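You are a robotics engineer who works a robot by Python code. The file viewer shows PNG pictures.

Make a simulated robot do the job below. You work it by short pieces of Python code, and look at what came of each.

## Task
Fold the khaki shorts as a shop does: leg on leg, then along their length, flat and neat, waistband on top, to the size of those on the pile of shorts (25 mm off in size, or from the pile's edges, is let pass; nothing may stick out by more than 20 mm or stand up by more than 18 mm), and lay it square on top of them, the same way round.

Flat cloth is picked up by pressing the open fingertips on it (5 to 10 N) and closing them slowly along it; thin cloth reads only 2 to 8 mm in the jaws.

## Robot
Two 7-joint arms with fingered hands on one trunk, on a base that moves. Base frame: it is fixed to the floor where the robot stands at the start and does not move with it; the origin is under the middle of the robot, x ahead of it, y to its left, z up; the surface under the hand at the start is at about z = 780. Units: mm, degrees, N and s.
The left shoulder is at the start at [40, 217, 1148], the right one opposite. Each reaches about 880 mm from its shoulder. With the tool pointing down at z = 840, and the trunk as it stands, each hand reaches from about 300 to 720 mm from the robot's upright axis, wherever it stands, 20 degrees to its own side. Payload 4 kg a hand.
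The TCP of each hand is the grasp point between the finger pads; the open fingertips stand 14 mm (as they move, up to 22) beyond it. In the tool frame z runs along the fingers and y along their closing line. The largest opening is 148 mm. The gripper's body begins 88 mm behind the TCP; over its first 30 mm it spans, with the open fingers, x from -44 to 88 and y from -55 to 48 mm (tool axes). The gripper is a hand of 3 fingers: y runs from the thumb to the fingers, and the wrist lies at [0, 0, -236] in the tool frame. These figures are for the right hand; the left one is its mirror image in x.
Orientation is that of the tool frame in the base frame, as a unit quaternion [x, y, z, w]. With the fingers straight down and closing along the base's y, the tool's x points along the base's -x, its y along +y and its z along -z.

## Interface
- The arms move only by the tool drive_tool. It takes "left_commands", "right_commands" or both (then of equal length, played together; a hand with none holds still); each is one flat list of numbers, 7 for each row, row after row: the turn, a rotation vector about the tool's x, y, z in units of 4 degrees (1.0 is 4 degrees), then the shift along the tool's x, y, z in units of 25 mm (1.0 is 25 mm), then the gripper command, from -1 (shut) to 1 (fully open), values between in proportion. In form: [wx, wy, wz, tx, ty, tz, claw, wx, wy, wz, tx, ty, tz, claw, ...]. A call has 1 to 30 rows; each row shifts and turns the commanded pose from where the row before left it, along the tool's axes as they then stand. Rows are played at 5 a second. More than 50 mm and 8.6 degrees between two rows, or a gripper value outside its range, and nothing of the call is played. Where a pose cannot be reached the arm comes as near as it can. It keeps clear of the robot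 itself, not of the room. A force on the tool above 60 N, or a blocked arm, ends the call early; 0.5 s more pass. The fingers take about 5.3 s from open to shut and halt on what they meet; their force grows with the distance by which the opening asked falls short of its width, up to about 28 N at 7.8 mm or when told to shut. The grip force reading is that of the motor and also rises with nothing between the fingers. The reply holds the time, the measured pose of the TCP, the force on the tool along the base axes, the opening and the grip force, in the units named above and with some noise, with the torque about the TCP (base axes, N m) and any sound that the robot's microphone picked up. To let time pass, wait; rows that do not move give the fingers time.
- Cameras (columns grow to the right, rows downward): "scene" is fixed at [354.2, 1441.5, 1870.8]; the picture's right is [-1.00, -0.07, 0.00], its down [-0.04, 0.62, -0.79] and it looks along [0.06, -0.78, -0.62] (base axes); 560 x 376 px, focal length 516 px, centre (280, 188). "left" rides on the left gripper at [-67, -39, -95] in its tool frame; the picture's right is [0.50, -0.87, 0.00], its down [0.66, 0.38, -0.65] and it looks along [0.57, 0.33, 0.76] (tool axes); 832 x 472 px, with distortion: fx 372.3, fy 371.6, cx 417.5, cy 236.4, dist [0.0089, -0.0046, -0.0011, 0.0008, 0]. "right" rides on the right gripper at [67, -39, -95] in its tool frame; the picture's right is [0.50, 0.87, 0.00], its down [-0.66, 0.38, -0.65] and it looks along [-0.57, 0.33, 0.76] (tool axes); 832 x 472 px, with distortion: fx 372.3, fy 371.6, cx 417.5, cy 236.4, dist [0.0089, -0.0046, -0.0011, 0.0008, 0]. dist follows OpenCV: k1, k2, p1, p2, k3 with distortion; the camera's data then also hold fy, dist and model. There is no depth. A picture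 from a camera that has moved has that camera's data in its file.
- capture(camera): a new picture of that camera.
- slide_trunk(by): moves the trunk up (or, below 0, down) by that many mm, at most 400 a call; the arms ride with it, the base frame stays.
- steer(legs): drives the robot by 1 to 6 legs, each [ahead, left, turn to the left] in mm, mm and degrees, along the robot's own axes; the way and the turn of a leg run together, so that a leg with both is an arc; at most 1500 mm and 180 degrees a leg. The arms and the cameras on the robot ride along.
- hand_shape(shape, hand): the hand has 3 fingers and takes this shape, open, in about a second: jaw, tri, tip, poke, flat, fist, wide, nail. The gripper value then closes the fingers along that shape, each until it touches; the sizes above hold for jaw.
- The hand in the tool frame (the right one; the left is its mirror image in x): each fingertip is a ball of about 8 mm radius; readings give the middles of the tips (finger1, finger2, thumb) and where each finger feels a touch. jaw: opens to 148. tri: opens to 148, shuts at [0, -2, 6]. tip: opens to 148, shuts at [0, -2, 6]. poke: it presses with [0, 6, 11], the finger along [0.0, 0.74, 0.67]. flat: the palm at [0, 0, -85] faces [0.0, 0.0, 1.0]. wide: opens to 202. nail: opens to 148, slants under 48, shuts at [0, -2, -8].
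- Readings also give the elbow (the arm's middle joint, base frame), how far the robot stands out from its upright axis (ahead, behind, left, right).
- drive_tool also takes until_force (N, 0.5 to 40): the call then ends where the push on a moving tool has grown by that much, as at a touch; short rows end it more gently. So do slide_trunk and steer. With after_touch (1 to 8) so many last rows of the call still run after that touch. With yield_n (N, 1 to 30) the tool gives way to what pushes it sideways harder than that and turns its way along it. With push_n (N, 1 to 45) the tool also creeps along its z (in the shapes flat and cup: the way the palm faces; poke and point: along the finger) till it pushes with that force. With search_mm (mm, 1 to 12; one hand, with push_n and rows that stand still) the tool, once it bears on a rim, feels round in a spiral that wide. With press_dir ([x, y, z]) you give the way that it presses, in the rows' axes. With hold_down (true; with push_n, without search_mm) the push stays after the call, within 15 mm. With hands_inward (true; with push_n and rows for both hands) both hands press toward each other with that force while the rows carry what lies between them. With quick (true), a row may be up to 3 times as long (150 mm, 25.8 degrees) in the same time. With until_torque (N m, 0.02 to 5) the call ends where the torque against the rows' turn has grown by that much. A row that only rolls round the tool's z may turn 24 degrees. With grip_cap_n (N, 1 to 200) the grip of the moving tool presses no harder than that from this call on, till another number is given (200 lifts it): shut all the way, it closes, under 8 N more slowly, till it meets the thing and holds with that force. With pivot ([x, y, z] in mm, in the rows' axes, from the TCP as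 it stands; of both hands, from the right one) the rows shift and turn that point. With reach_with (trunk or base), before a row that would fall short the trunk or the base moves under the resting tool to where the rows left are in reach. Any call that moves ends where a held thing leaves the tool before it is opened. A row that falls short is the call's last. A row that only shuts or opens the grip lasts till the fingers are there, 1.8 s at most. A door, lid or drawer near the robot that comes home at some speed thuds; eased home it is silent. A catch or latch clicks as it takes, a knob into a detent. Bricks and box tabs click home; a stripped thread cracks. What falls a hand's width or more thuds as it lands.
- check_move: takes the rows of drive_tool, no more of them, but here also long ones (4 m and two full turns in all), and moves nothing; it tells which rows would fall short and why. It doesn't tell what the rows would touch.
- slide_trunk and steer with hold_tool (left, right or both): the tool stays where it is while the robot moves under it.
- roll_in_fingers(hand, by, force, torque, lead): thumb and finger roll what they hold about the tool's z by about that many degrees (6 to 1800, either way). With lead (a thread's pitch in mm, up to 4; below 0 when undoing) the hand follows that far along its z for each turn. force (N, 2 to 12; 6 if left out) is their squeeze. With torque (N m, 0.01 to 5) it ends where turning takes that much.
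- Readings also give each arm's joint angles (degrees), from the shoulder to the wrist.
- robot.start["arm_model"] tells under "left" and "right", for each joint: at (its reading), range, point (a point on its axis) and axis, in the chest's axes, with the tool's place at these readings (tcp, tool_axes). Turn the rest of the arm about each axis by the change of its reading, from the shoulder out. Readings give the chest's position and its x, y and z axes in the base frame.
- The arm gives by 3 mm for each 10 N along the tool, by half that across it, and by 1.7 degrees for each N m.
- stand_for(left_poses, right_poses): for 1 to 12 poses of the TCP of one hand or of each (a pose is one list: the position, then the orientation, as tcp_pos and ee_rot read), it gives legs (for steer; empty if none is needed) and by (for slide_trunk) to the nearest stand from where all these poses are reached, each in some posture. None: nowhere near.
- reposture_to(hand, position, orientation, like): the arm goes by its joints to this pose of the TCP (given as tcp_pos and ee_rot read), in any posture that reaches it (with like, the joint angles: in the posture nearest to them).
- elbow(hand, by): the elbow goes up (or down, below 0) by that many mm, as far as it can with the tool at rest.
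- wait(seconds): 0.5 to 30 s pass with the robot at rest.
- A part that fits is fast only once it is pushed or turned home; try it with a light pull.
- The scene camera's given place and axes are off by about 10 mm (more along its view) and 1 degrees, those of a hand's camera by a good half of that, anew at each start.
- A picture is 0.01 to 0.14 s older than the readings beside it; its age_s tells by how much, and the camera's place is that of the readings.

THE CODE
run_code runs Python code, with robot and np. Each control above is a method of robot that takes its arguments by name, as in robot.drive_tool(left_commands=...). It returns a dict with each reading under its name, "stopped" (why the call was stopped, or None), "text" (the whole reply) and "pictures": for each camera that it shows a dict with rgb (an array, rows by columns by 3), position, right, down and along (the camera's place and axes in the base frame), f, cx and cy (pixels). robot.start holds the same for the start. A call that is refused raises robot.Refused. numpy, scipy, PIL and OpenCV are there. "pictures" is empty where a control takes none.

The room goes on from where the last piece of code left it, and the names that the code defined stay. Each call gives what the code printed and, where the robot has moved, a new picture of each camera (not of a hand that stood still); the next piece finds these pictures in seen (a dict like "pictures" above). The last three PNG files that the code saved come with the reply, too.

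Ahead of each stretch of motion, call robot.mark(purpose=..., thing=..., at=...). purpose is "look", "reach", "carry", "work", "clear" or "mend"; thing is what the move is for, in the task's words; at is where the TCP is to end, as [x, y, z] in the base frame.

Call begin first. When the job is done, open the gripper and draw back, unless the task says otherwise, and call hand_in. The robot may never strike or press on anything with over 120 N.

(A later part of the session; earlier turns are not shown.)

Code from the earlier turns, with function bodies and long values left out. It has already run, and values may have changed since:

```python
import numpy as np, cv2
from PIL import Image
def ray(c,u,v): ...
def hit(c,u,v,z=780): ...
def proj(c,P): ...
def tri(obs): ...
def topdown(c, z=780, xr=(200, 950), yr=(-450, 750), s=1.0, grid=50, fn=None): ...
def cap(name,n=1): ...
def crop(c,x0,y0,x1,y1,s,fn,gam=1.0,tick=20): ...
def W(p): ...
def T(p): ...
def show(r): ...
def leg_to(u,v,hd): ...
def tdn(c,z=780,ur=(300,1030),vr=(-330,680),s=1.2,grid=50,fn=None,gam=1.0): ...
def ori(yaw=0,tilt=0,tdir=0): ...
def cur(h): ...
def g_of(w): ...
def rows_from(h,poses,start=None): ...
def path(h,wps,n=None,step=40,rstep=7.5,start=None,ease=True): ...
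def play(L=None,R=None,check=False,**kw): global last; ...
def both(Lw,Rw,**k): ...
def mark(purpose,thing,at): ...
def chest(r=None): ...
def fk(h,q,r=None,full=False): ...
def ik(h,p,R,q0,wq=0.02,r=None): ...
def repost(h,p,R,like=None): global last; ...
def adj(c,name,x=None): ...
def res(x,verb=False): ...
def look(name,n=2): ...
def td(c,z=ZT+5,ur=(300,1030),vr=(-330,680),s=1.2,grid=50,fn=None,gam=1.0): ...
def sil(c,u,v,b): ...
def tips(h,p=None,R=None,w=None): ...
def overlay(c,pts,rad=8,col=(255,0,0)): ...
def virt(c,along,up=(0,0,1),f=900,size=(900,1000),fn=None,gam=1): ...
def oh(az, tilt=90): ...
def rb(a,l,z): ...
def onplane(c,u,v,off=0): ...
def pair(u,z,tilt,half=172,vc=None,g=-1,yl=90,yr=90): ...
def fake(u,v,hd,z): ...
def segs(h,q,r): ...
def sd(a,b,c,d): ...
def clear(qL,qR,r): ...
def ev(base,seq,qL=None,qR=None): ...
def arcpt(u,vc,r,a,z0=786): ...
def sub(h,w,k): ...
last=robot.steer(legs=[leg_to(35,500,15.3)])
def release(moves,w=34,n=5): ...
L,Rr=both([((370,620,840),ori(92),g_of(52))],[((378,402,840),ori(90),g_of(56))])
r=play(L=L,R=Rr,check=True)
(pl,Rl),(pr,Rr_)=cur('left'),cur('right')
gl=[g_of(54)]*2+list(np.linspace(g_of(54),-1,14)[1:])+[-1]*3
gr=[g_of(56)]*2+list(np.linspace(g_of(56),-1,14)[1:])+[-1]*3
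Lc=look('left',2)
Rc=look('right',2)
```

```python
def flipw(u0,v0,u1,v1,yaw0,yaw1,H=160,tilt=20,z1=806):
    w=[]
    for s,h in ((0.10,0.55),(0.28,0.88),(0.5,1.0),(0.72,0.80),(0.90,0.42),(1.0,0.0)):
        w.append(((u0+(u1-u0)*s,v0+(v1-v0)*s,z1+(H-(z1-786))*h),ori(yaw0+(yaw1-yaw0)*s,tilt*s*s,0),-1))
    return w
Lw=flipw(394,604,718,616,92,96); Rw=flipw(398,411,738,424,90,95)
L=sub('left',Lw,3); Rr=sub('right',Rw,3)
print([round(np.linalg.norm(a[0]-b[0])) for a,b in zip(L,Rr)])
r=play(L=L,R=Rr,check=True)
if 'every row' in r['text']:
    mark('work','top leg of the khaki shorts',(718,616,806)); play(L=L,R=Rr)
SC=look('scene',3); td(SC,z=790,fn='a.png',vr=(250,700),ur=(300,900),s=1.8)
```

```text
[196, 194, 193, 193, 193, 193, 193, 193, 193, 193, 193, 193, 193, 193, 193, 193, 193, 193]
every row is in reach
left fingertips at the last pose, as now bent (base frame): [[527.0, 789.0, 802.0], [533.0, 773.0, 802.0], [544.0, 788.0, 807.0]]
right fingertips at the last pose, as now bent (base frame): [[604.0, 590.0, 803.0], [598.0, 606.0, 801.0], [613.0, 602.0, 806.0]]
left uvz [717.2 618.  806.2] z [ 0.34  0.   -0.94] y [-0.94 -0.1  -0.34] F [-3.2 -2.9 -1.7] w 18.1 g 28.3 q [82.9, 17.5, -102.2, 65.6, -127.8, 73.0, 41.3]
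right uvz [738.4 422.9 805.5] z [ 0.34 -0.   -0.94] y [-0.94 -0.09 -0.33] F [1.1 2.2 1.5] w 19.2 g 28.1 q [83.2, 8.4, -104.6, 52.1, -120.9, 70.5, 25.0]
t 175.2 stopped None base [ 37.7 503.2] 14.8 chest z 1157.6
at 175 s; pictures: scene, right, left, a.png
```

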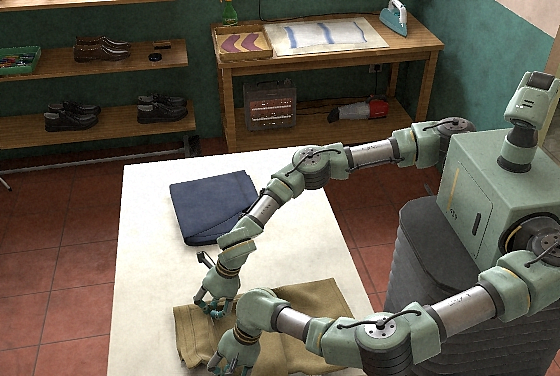

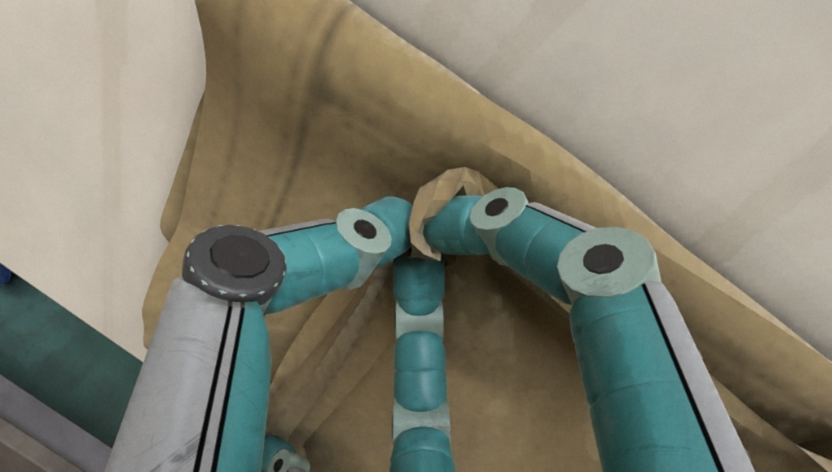

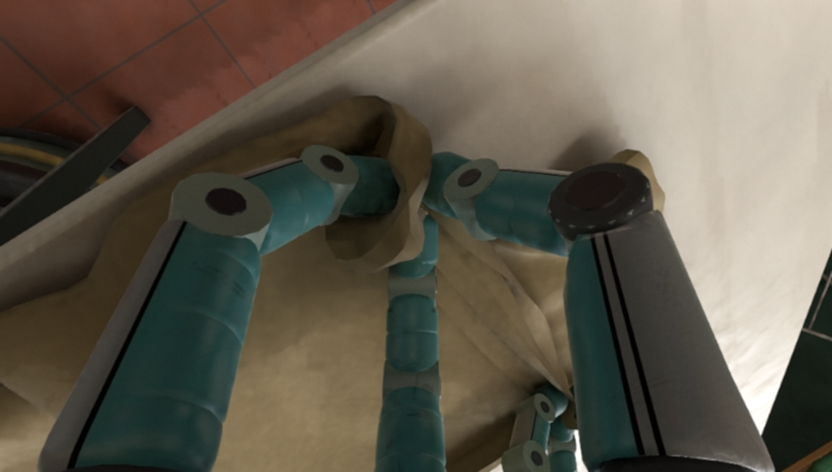

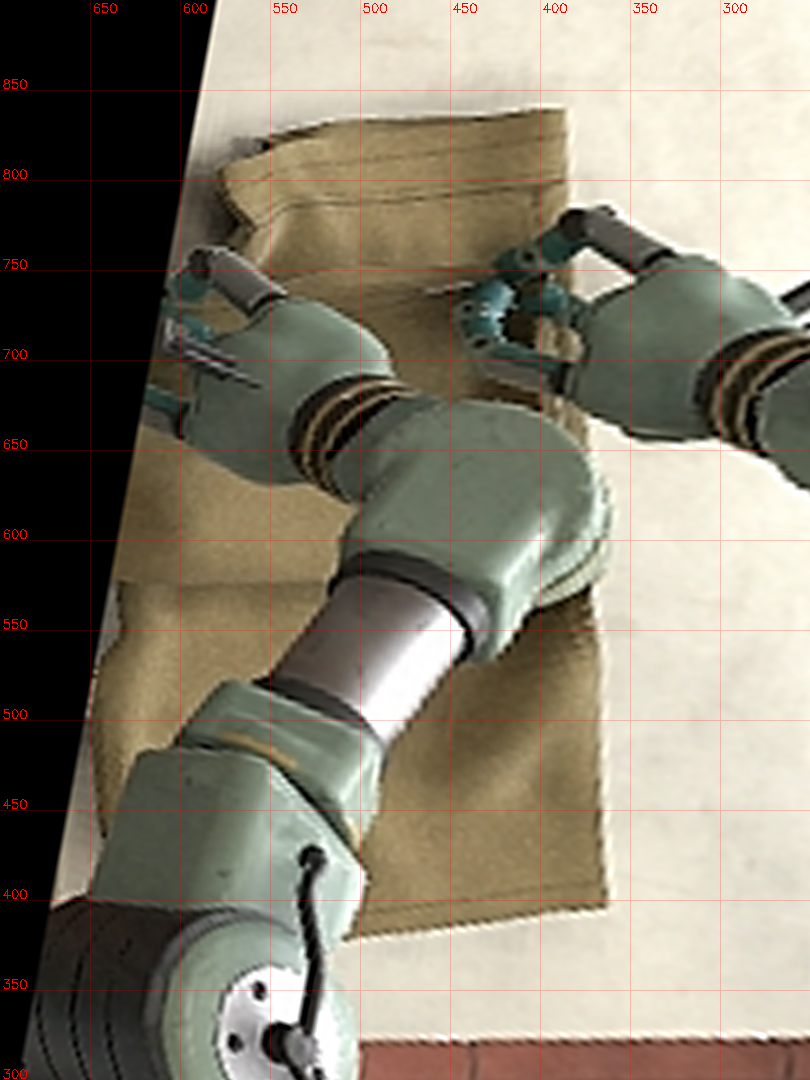

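```python
mark('clear','top leg of the khaki shorts',(450,640,960))
m=release({'left':((4,0,5),[((742,622,825),None),((745,625,860),None),((460,650,960),ori(120),g_of(54))],(3,2,10)),
           'right':((4,0,5),[((760,422,824),None),((762,418,860),None),((460,360,960),ori(70),g_of(54))],(3,2,10))},w=40,n=5)
r=play(L=m['left'],R=m['right'],check=True)
if 'every row' in r['text']: play(L=m['left'],R=m['right'])
SC=look('scene',3); Lc=look('left',2); Rc=look('right',2)
Image.fromarray(np.hstack([td(c,z=790,vr=(330,700),ur=(320,880),s=1.5) for c in (SC,Lc,Rc)])).save('a.png')
```

```text
every row is in reach
left fingertips at the last pose, as now bent (base frame): [[268.0, 749.0, 956.0], [280.0, 737.0, 956.0], [284.0, 755.0, 956.0]]
right fingertips at the last pose, as now bent (base frame): [[347.0, 459.0, 958.0], [347.0, 476.0, 957.0], [360.0, 466.0, 957.0]]
left uvz [460.5 650.3 958.7] z [ 0.  0. -1.] y [-0.86 -0.5  -0.  ] F [-3.9 -0.2 -1.8] w 52.1 g 0.1 q [100.6, 37.9, -96.4, 119.8, -115.7, 104.0, 79.2]
right uvz [459.8 360.3 958.7] z [ 0.  0. -1.] y [-0.94  0.35 -0.  ] F [ 2.2 -1.5  0.5] w 52.4 g 0.0 q [102.6, 36.6, -99.0, 119.3, -113.7, 100.9, 70.1]
t 179.9 stopped None base [ 37.7 503.2] 14.8 chest z 1158.8
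at 180 s; pictures: scene, right, left, a.png
```

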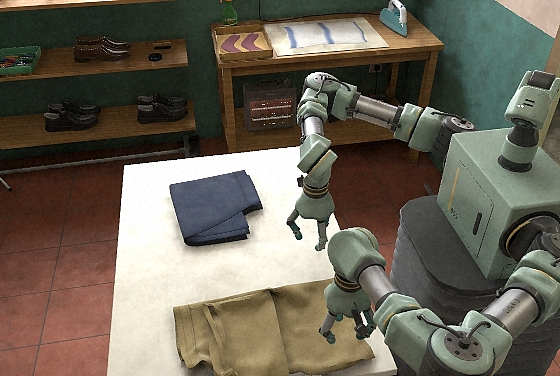

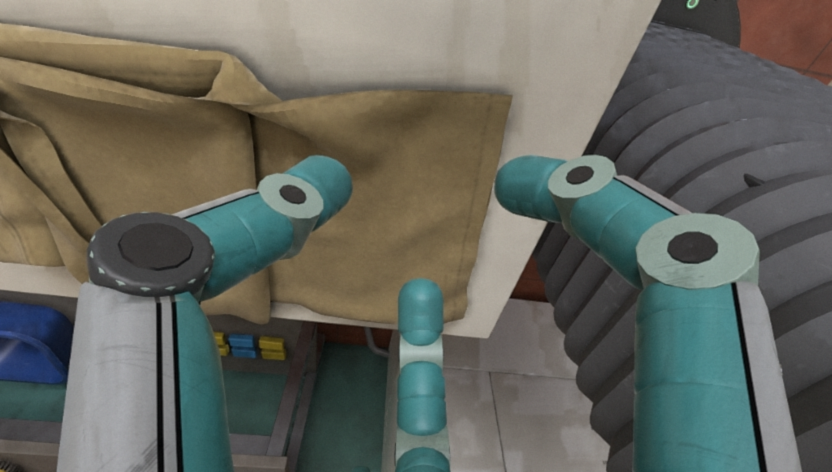

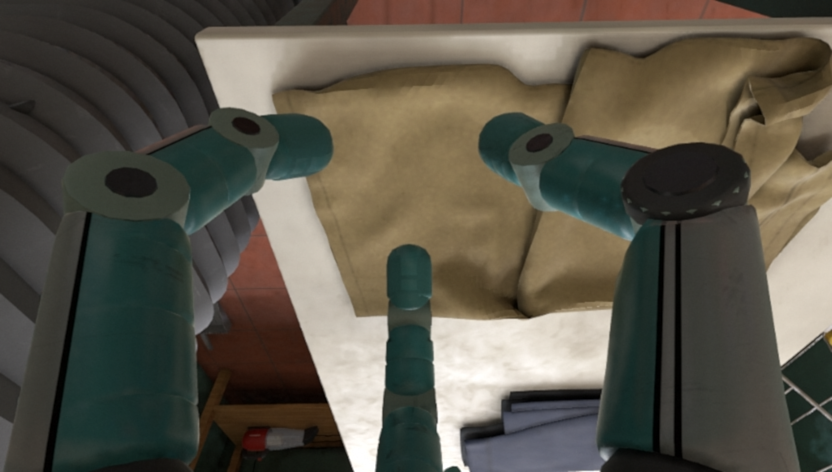

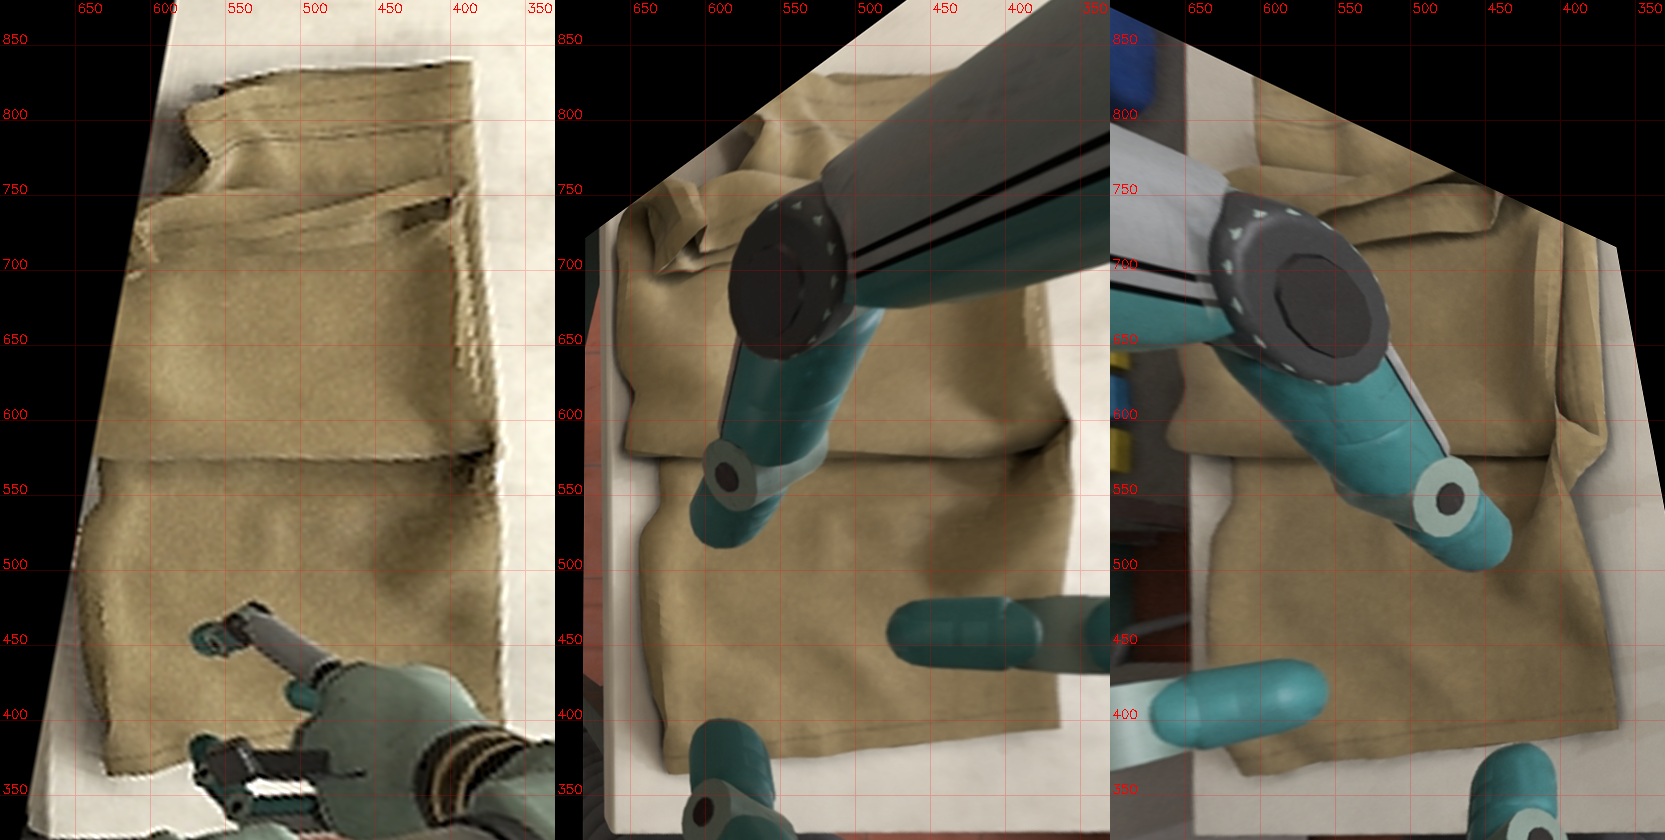

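```python
SC=look('scene',6)
crop(SC,165,280,300,376,9,'a.png',0.7,10)
crop(Lc,620,20,832,290,4,'b.png',0.8)
crop(Rc,0,10,300,310,3.6,'c.png',0.7)
```

```text
at 180 s; pictures: a.png, b.png, c.png
```

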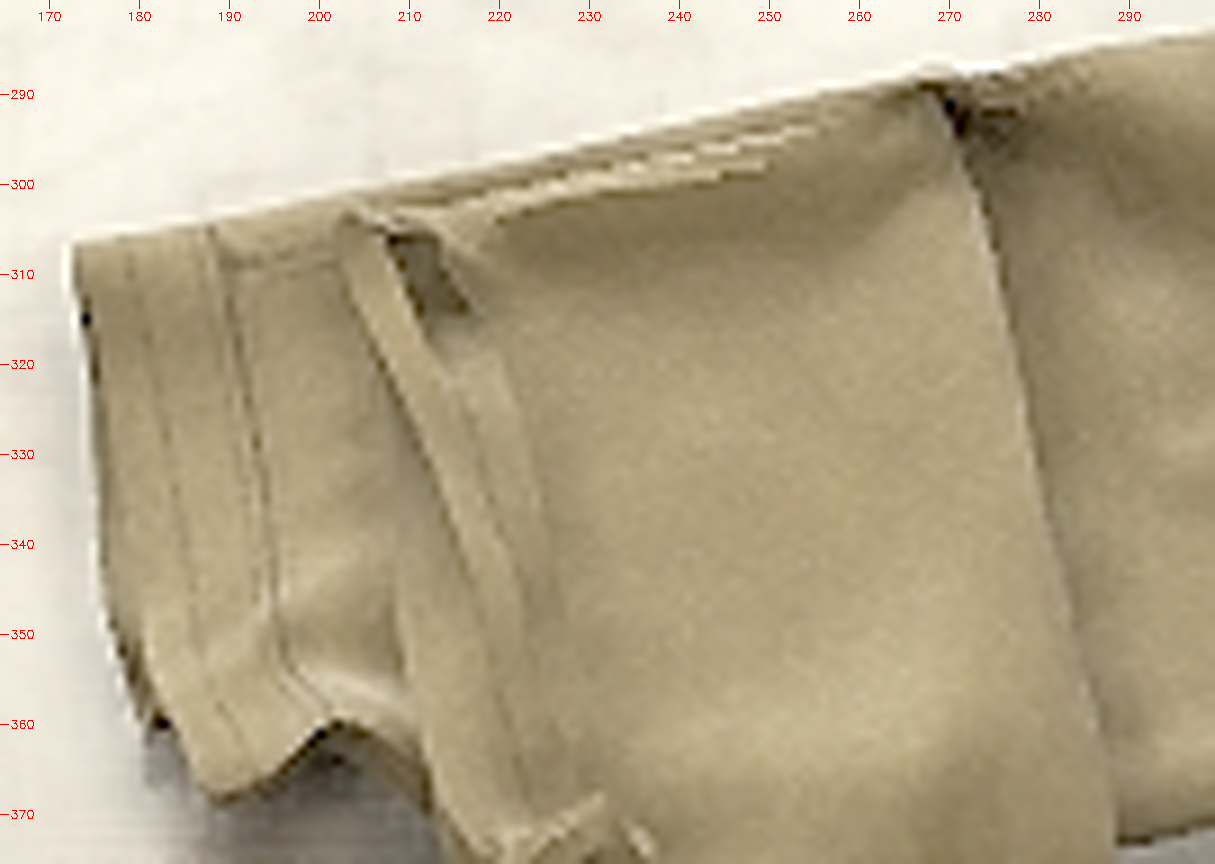

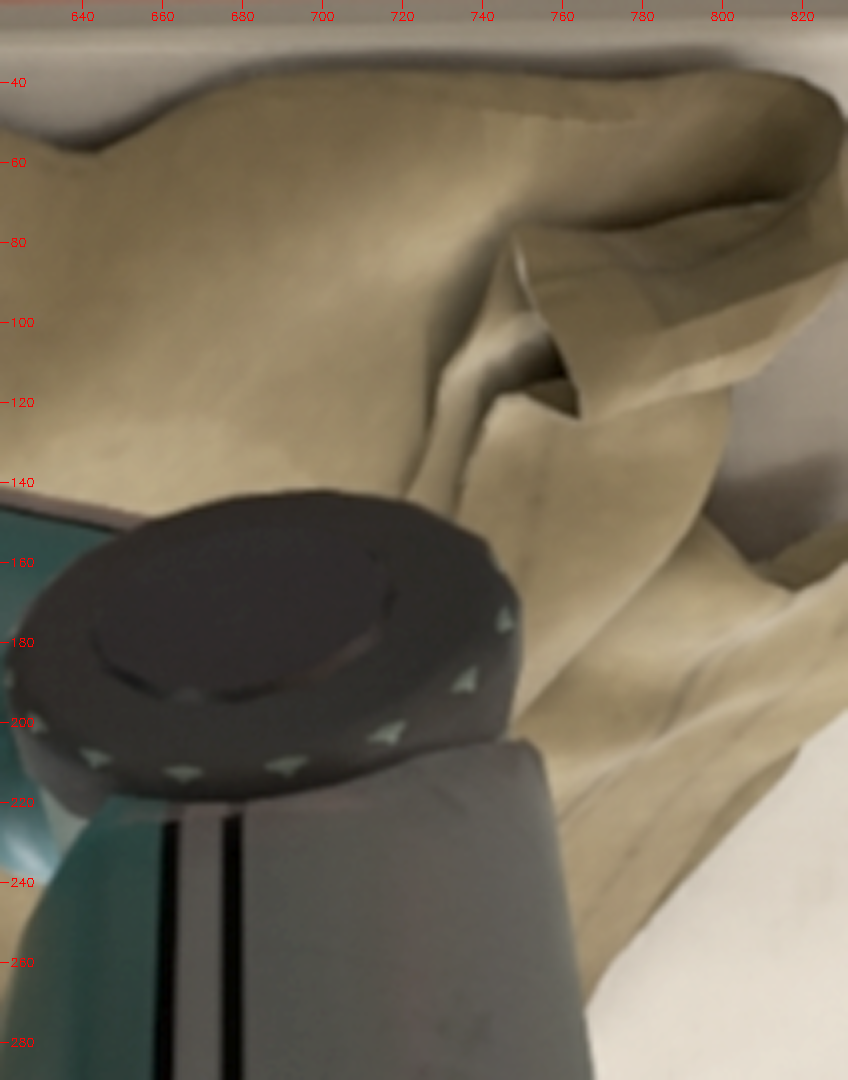

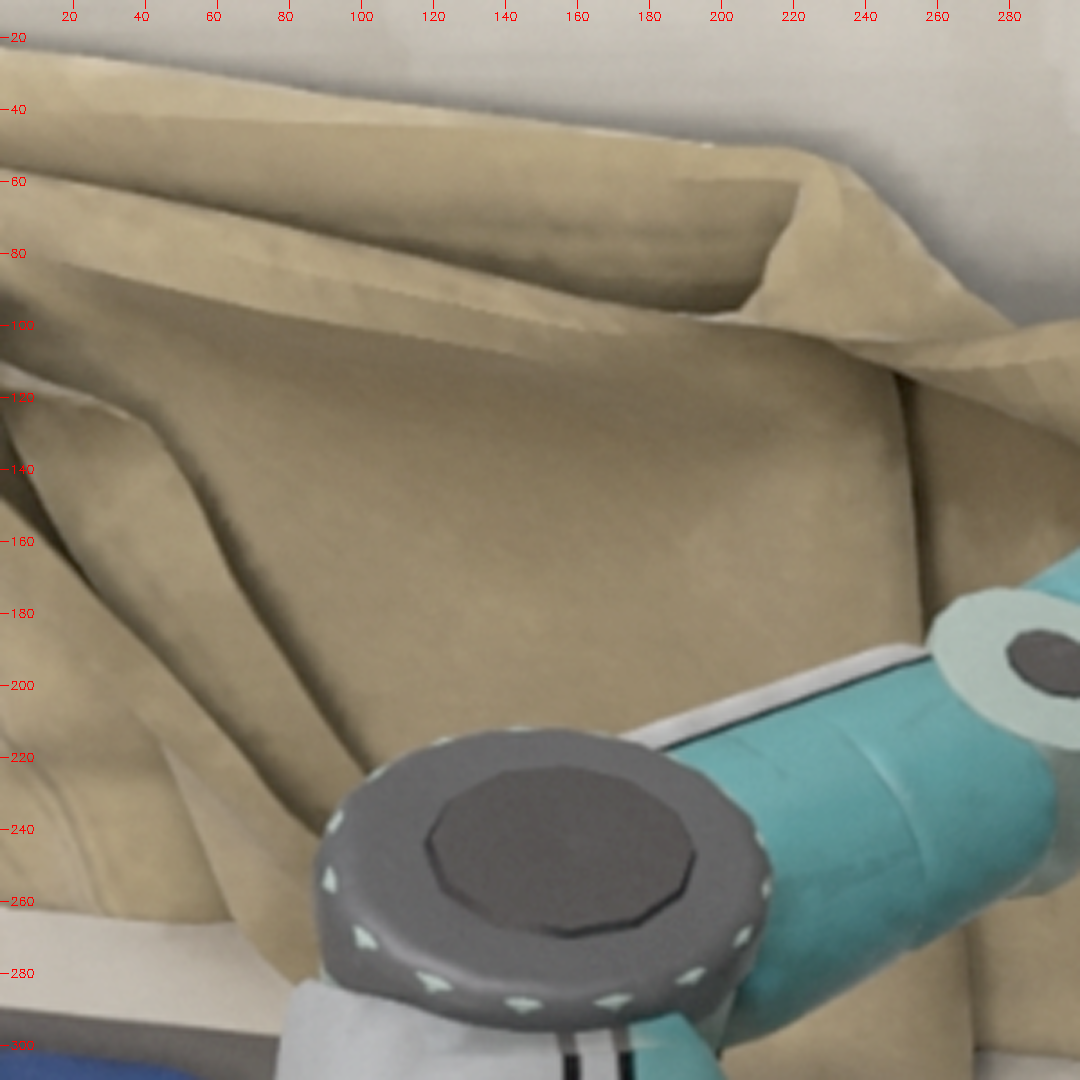

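```python
mark('mend','hem of the top leg',(700,625,865))
L,Rr=both([((700,625,865),ori(110,8,0),g_of(54))],[((735,425,865),ori(85,14,0),g_of(54))])
r=play(L=L,R=Rr,check=True)
if 'every row' in r['text']: play(L=L,R=Rr)
Lp=Lc; Rp=Rc
Lc=look('left',3); Rc=look('right',3)
crop(Lc,220,0,620,330,3.2,'a.png',0.7); crop(Rc,220,0,620,400,3,'b.png',0.7)
Image.fromarray(np.hstack([td(c,z=800,vr=(360,700),ur=(600,860),s=2.3,grid=20) for c in (Lc,Rc)])).save('c.png')
```

```text
every row is in reach
left fingertips at the last pose, as now bent (base frame): [[482.0, 799.0, 855.0], [517.0, 751.0, 858.0], [542.0, 804.0, 864.0]]
right fingertips at the last pose, as now bent (base frame): [[589.0, 568.0, 854.0], [579.0, 628.0, 855.0], [634.0, 607.0, 867.0]]
left uvz [699.3 624.6 865.3] z [ 0.14 -0.   -0.99] y [-0.93 -0.34 -0.13] F [-4.2  0.5 -2.1] w 52.1 g 0.2 q [89.2, 16.1, -101.0, 59.3, -116.5, 87.9, 38.9]
right uvz [735.3 425.2 864.6] z [ 0.23  0.   -0.97] y [-0.97  0.09 -0.23] F [ 2.1 -1.6  0.8] w 52.4 g 0.0 q [88.5, 6.5, -102.6, 47.0, -115.0, 81.8, 23.7]
t 182.3 stopped None base [ 37.7 503.2] 14.8 chest z 1158.8
at 182 s; pictures: scene, right, left, a.png, b.png, c.png
```

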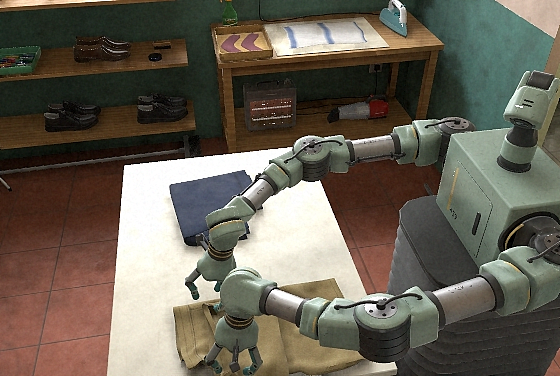

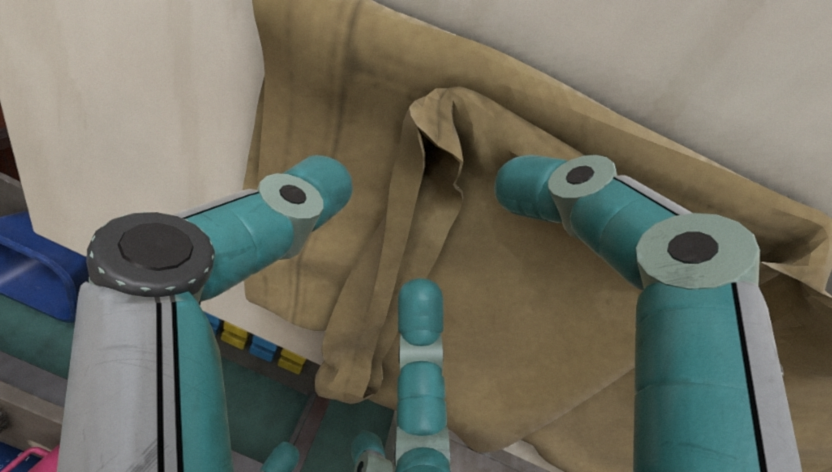

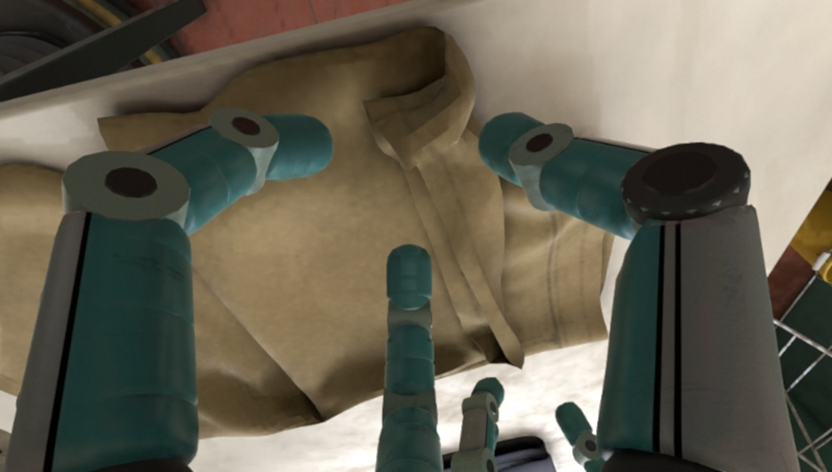

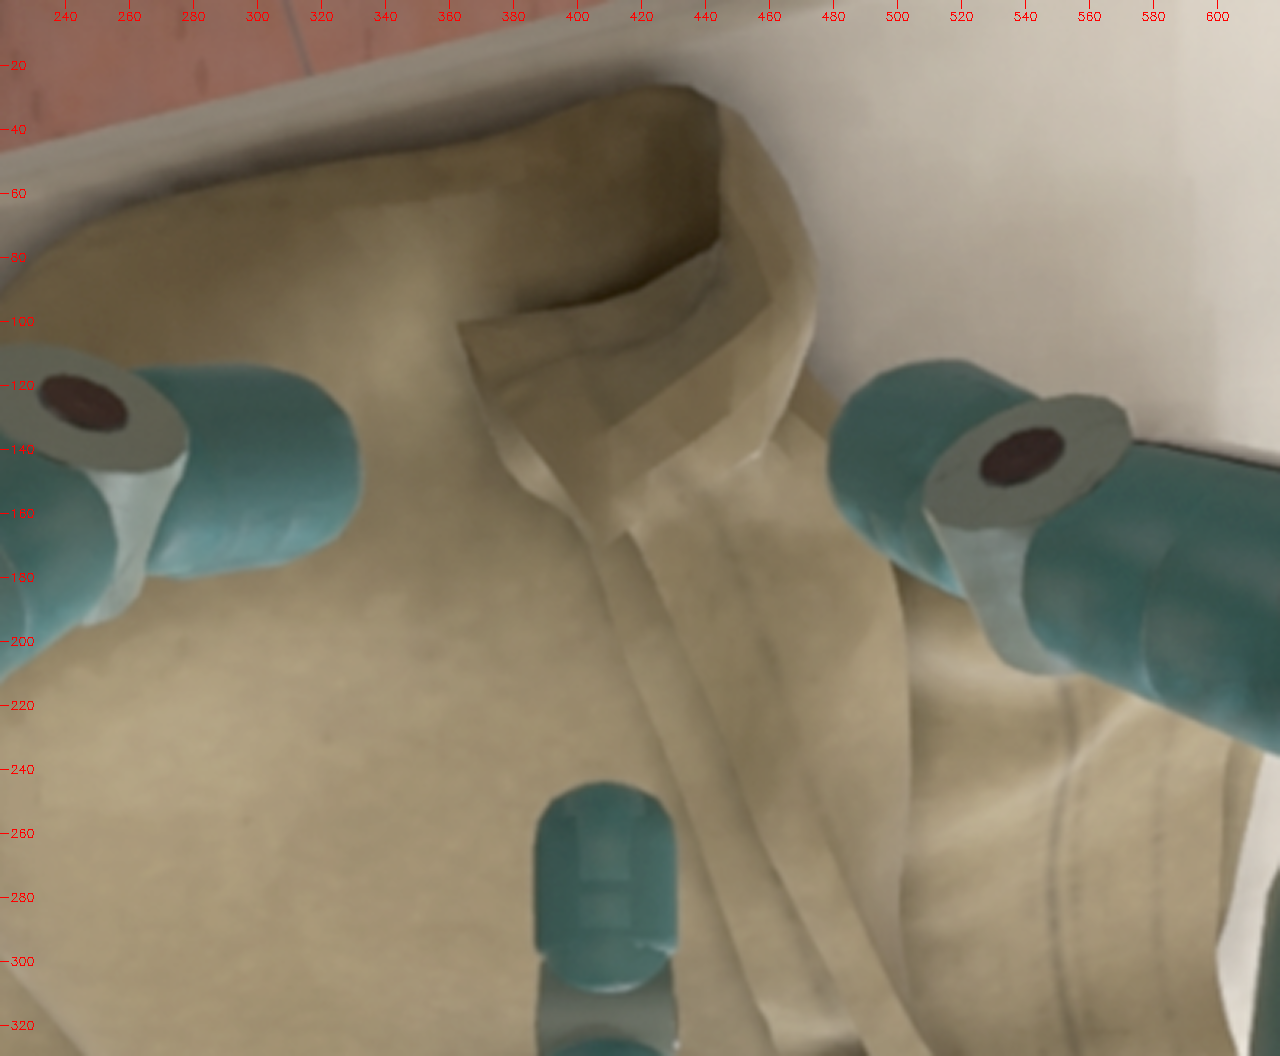

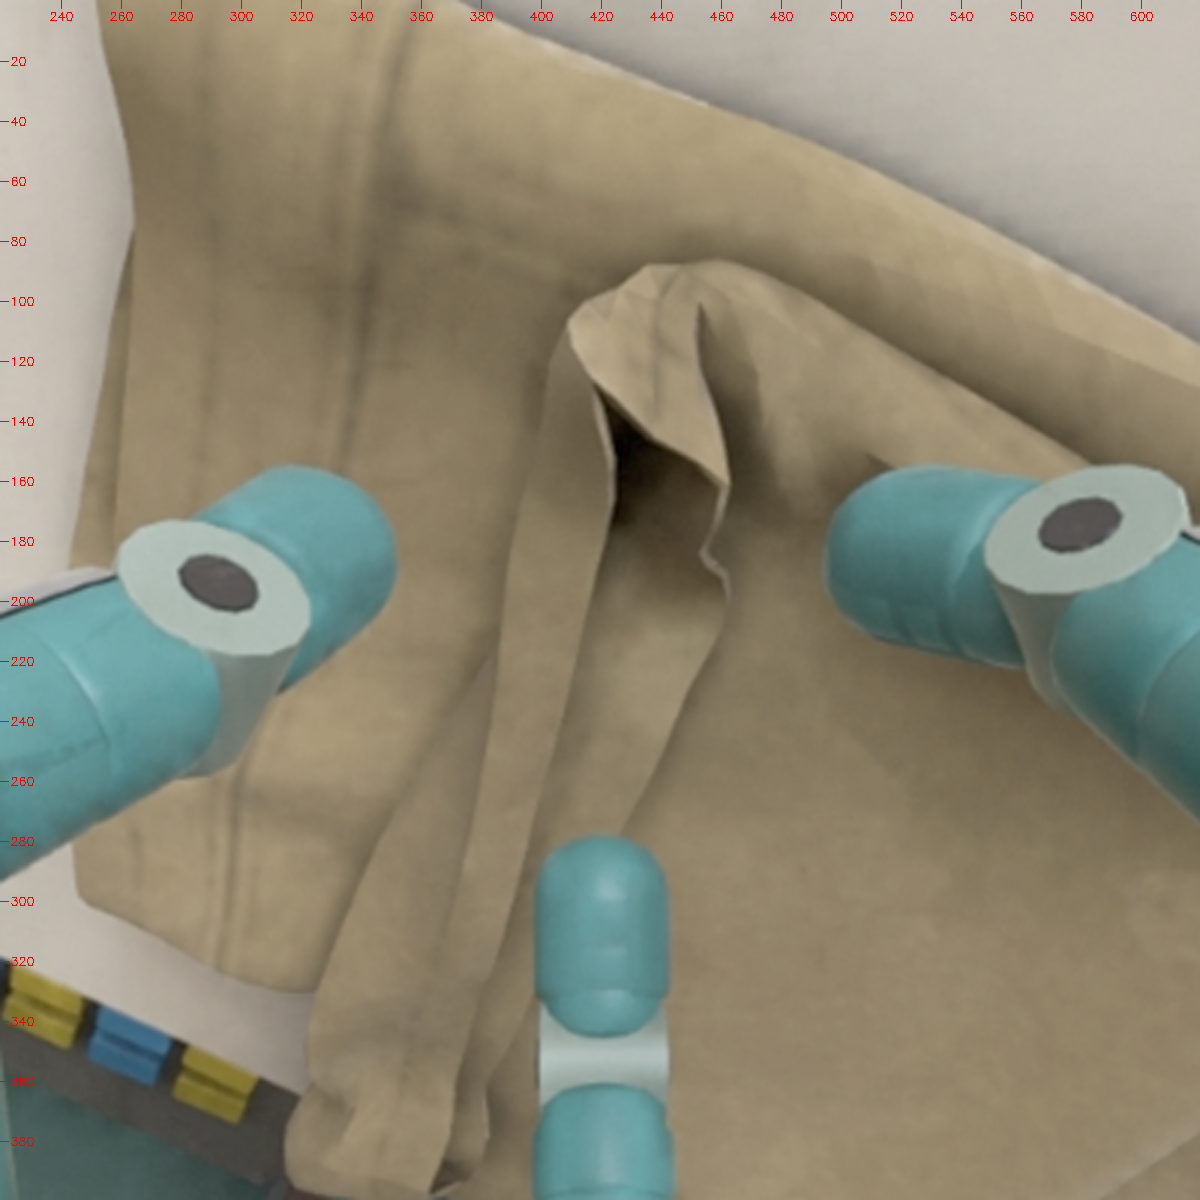

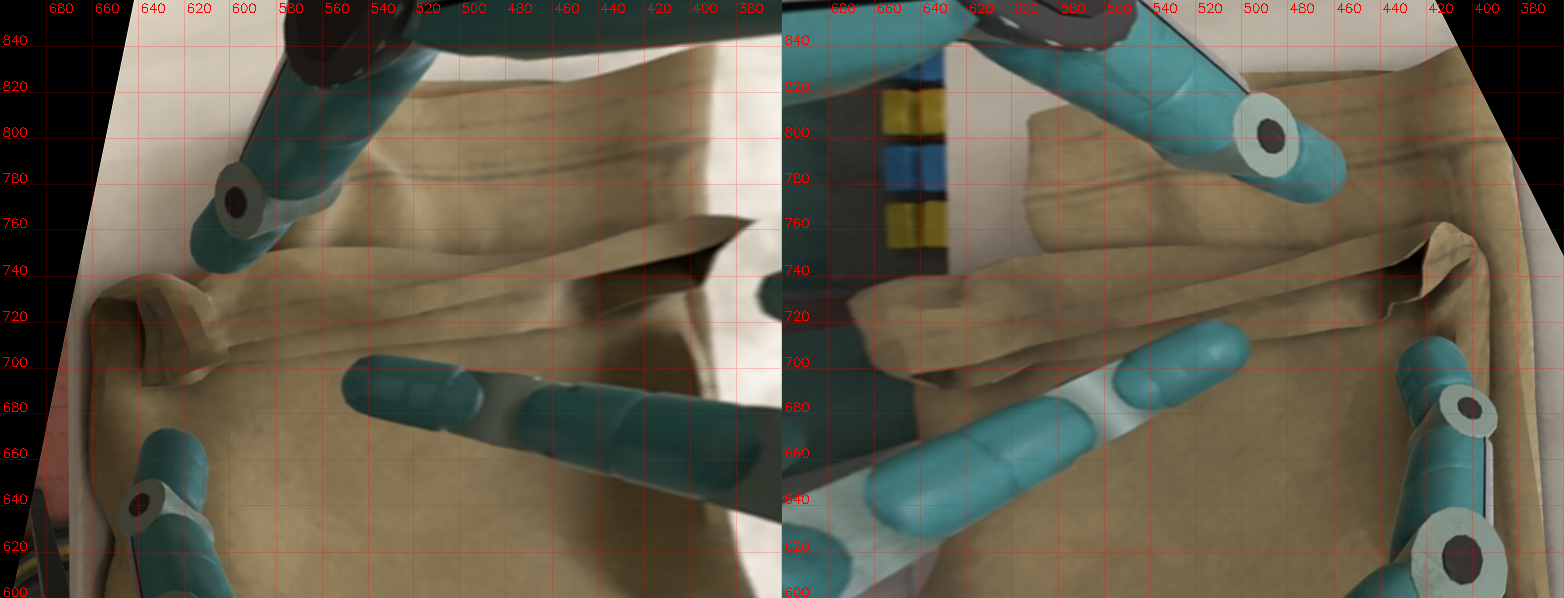

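```python
print('L tip',tri([(Lc,363,100),(Lp,749,79)]))
print('L tip2',tri([(Lc,408,169),(Lp,765,123)]), tri([(Lc,408,169),(Rc,362,397)]))
print('L arch',tri([(Lc,444,75),(Lp,820,68)]))
print('R far',tri([(Rc,409,107),(Lc,521,367)]), tri([(Rc,409,107),(SC,203.5,303)]))
print('R near',tri([(Rc,462,160),(Lc,492,362)]), tri([(Rc,462,160),(SC,213,305)]))
print('R cuff',tri([(Rc,462,196),(Rp,40,126)]),tri([(Rc,462,196),(SC,217,314.5)]))
print('fold L',tri([(Lc,98,118),(Lp,587,46)]))
crop(Lc,430,300,560,400,7,'a.png',0.7,10)
```

```text
L tip (array([692.31400665, 636.23848682, 796.59268662]), [1.2472504517475185, 1.2472504517474858])
L tip2 (array([704.56463987, 611.117133  , 816.05337723]), [1.0196458515288263, 1.0196458515287408]) (array([704.04607007, 611.32156679, 818.55994685]), [0.6106483845027881, 0.6106483845026935])
L arch (array([727.95811932, 643.65054433, 805.03327751]), [0.784797591612569, 0.7847975916126102])
R far (array([760.28284045, 406.50716932, 816.11064149]), [2.1058045682367235, 2.105804568236592]) (array([759.9656457 , 407.88717049, 813.3000009 ]), [2.634803383508969, 2.634803383508774])
R near (array([734.15454309, 417.22315094, 812.10122629]), [1.6873224076946542, 1.6873224076943714]) (array([732.95292632, 417.40458375, 811.26315056]), [0.5731979579874154, 0.5731979579873416])
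R cuff (array([720.92454393, 440.63517036, 796.9464681 ]), [0.6234226057168184, 0.6234226057167757]) (array([723.67855413, 439.29340961, 798.60692697]), [2.3537807649555367, 2.3537807649556233])
fold L (array([579.4764257 , 653.79689031, 788.31856252]), [0.5393031951272218, 0.5393031951273672])
at 182 s; pictures: a.png
```

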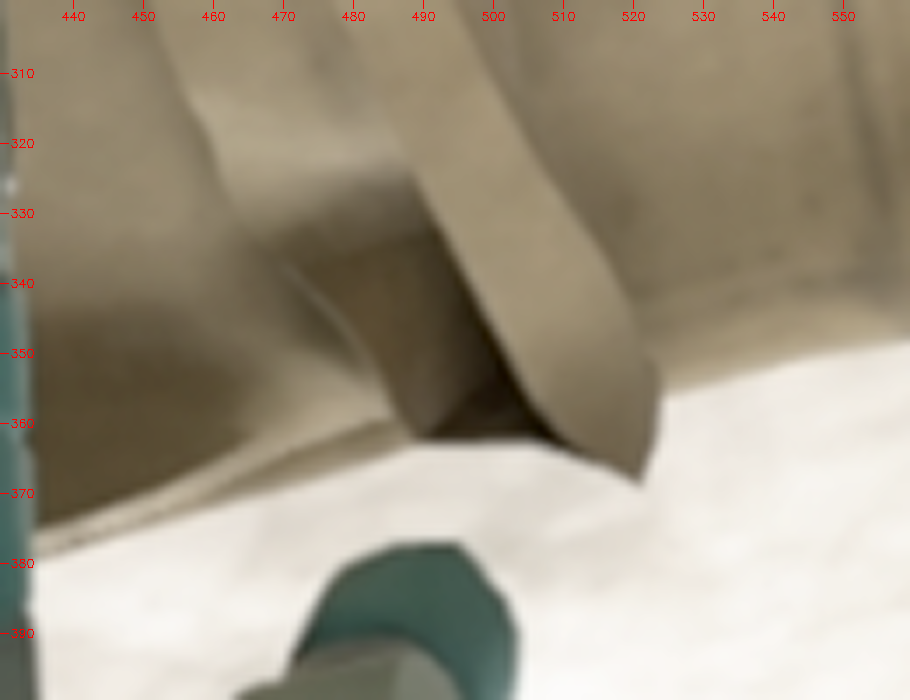

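```python
mark('mend','hem of the top leg',(701,622,806))
pl=np.array([700,622,807.]); Ol=ori(100,8,0); pr=np.array([738,431,810.]); Or=ori(108,14,0)
L=path('left',[(pl+[0,0,25],Ol,g_of(34)),(pl,Ol,g_of(34))],n=7); Rr=path('right',[(pr+[0,0,25],Or,g_of(48)),(pr,Or,g_of(48))],n=7)
L+=[(pl+[0,0,-2*min(i,8)/8],Ol,x) for i,x in enumerate(list(np.linspace(g_of(34),-1,10))+[-1]*3)]
Rr+=[(pr+[0,0,-3*min(i,8)/8],Or,x) for i,x in enumerate(list(np.linspace(g_of(48),-1,10))+[-1]*3)]
r=play(L=L,R=Rr,check=True)
if 'every row' in r['text']: play(L=L,R=Rr); print(last['left_fingertips'],last['right_fingertips'])
Lc=look('left',2); Rc=look('right',2)
Image.fromarray(np.hstack([crop(Lc,290,60,530,340,2.8,None,0.7),crop(Rc,290,60,530,340,2.8,None,0.7)])).save('a.png')
```

```text
every row is in reach
left fingertips at the last pose, as now bent (base frame): [[487.0, 802.0, 796.0], [513.0, 748.0, 798.0], [547.0, 797.0, 804.0]]
right fingertips at the last pose, as now bent (base frame): [[604.0, 572.0, 799.0], [572.0, 623.0, 794.0], [630.0, 626.0, 809.0]]
left uvz [699.8 622.2 804.7] z [ 0.14 -0.   -0.99] y [-0.98 -0.17 -0.14] F [-3.3 -0.2 -1.8] w 10.8 g 27.6 q [83.4, 13.9, -102.0, 54.6, -116.7, 81.8, 29.9]
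right uvz [737.1 430.3 806.1] z [ 0.24 -0.   -0.97] y [-0.92 -0.31 -0.23] F [ 3.1 -1.1  2.4] w 15.9 g 28.1 q [83.0, 3.4, -104.5, 40.5, -113.8, 75.1, 0.8]
t 188.4 stopped None base [ 37.7 503.2] 14.8 chest z 1158.8
[[-4.5, 2.2, 2.1], [5.3, 2.1, 2.2], [0.3, -6.5, 3.2]] [[5.4, 4.0, 1.3], [-5.2, 3.2, 1.1], [-0.1, -10.8, 3.2]]
at 188 s; pictures: scene, right, left, a.png
```

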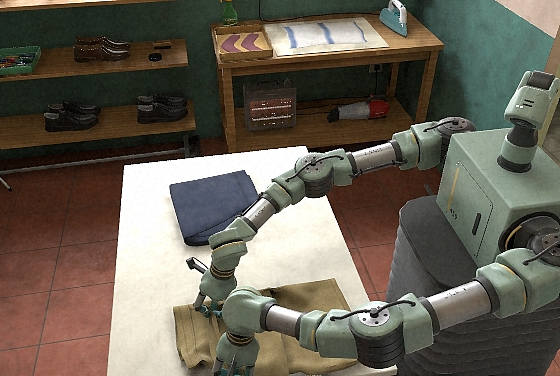

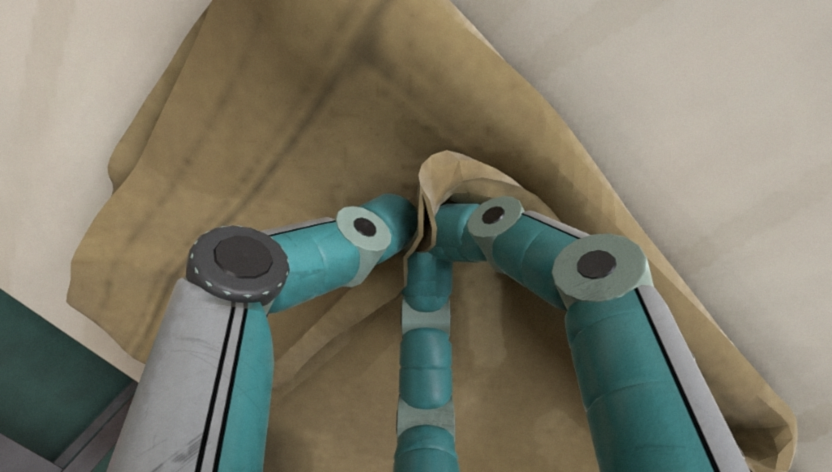

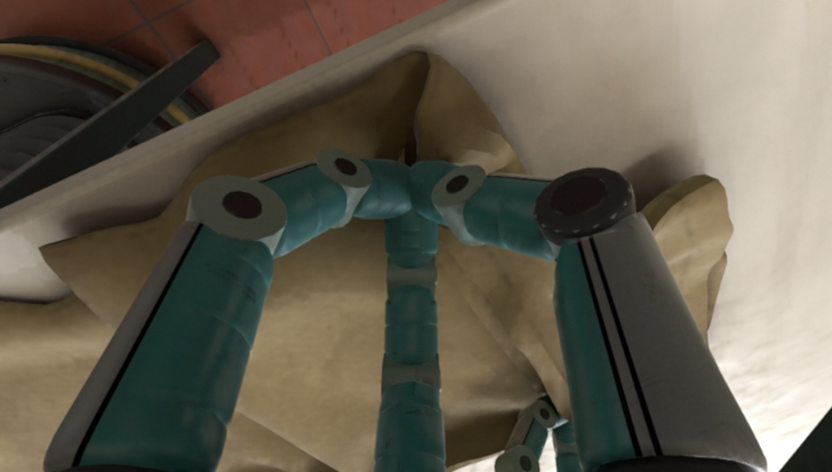

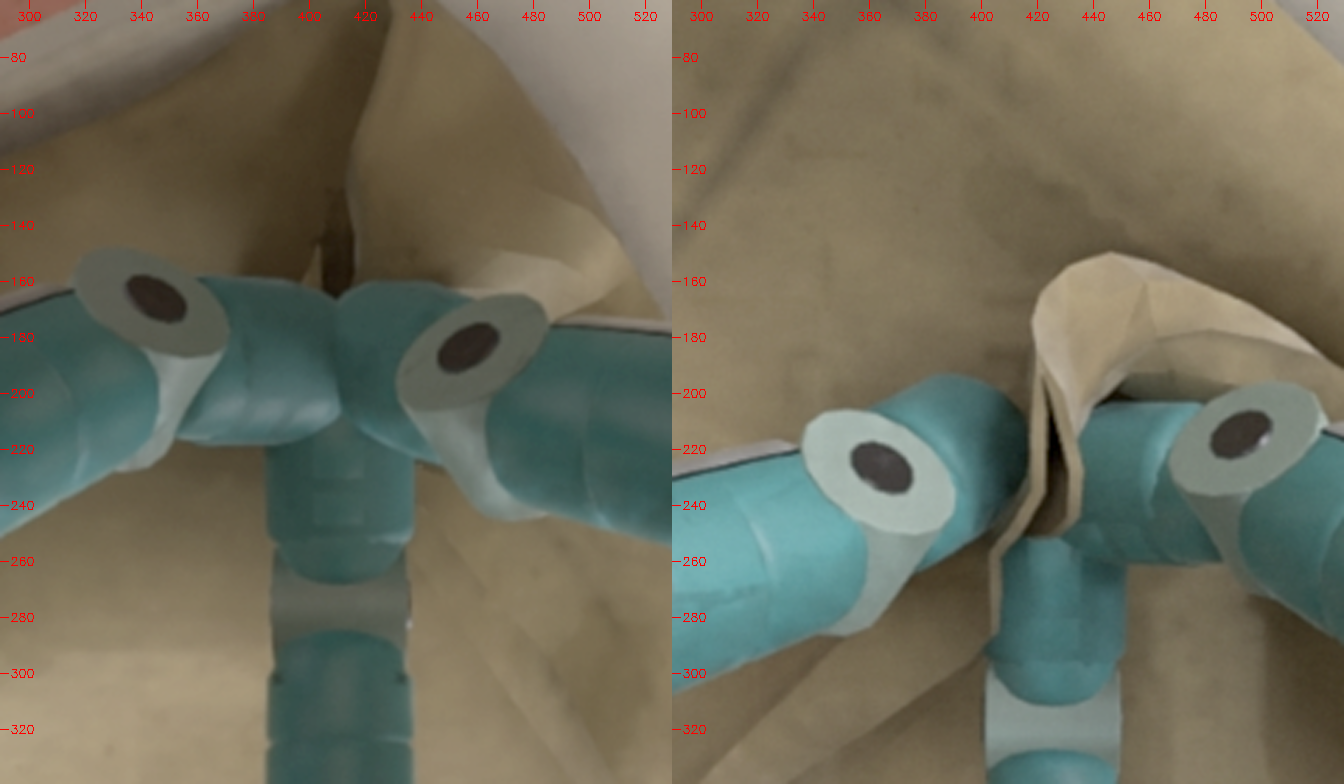

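```python
play(L=path('left',[((710,624,830),Ol,-1)],n=4),R=path('right',[((746,430,820),ori(100,15,0),-1)],n=4))
Lq=Lc; Lc=look('left',3)
crop(Lc,250,0,620,340,3.2,'a.png',0.7)
```

```text
left uvz [709.5 624.2 829.6] z [ 0.14 -0.   -0.99] y [-0.98 -0.17 -0.14] F [-3.5  0.4 -2.1] w 0.0 g 2.0 q [85.7, 13.2, -101.9, 52.3, -115.2, 84.1, 26.7]
right uvz [746.3 430.3 819.2] z [ 0.26 -0.   -0.97] y [-0.95 -0.17 -0.26] F [ 2.5 -1.1  0. ] w 15.9 g 27.8 q [83.8, 2.6, -103.8, 38.6, -114.2, 75.7, 7.7]
t 189.9 stopped stopped in row 4 (left hand): the held thing left the tool; the commanded pose is now the measured one base [ 37.7 503.2] 14.8 chest z 1158.8
at 190 s; pictures: scene, right, left, a.png
```

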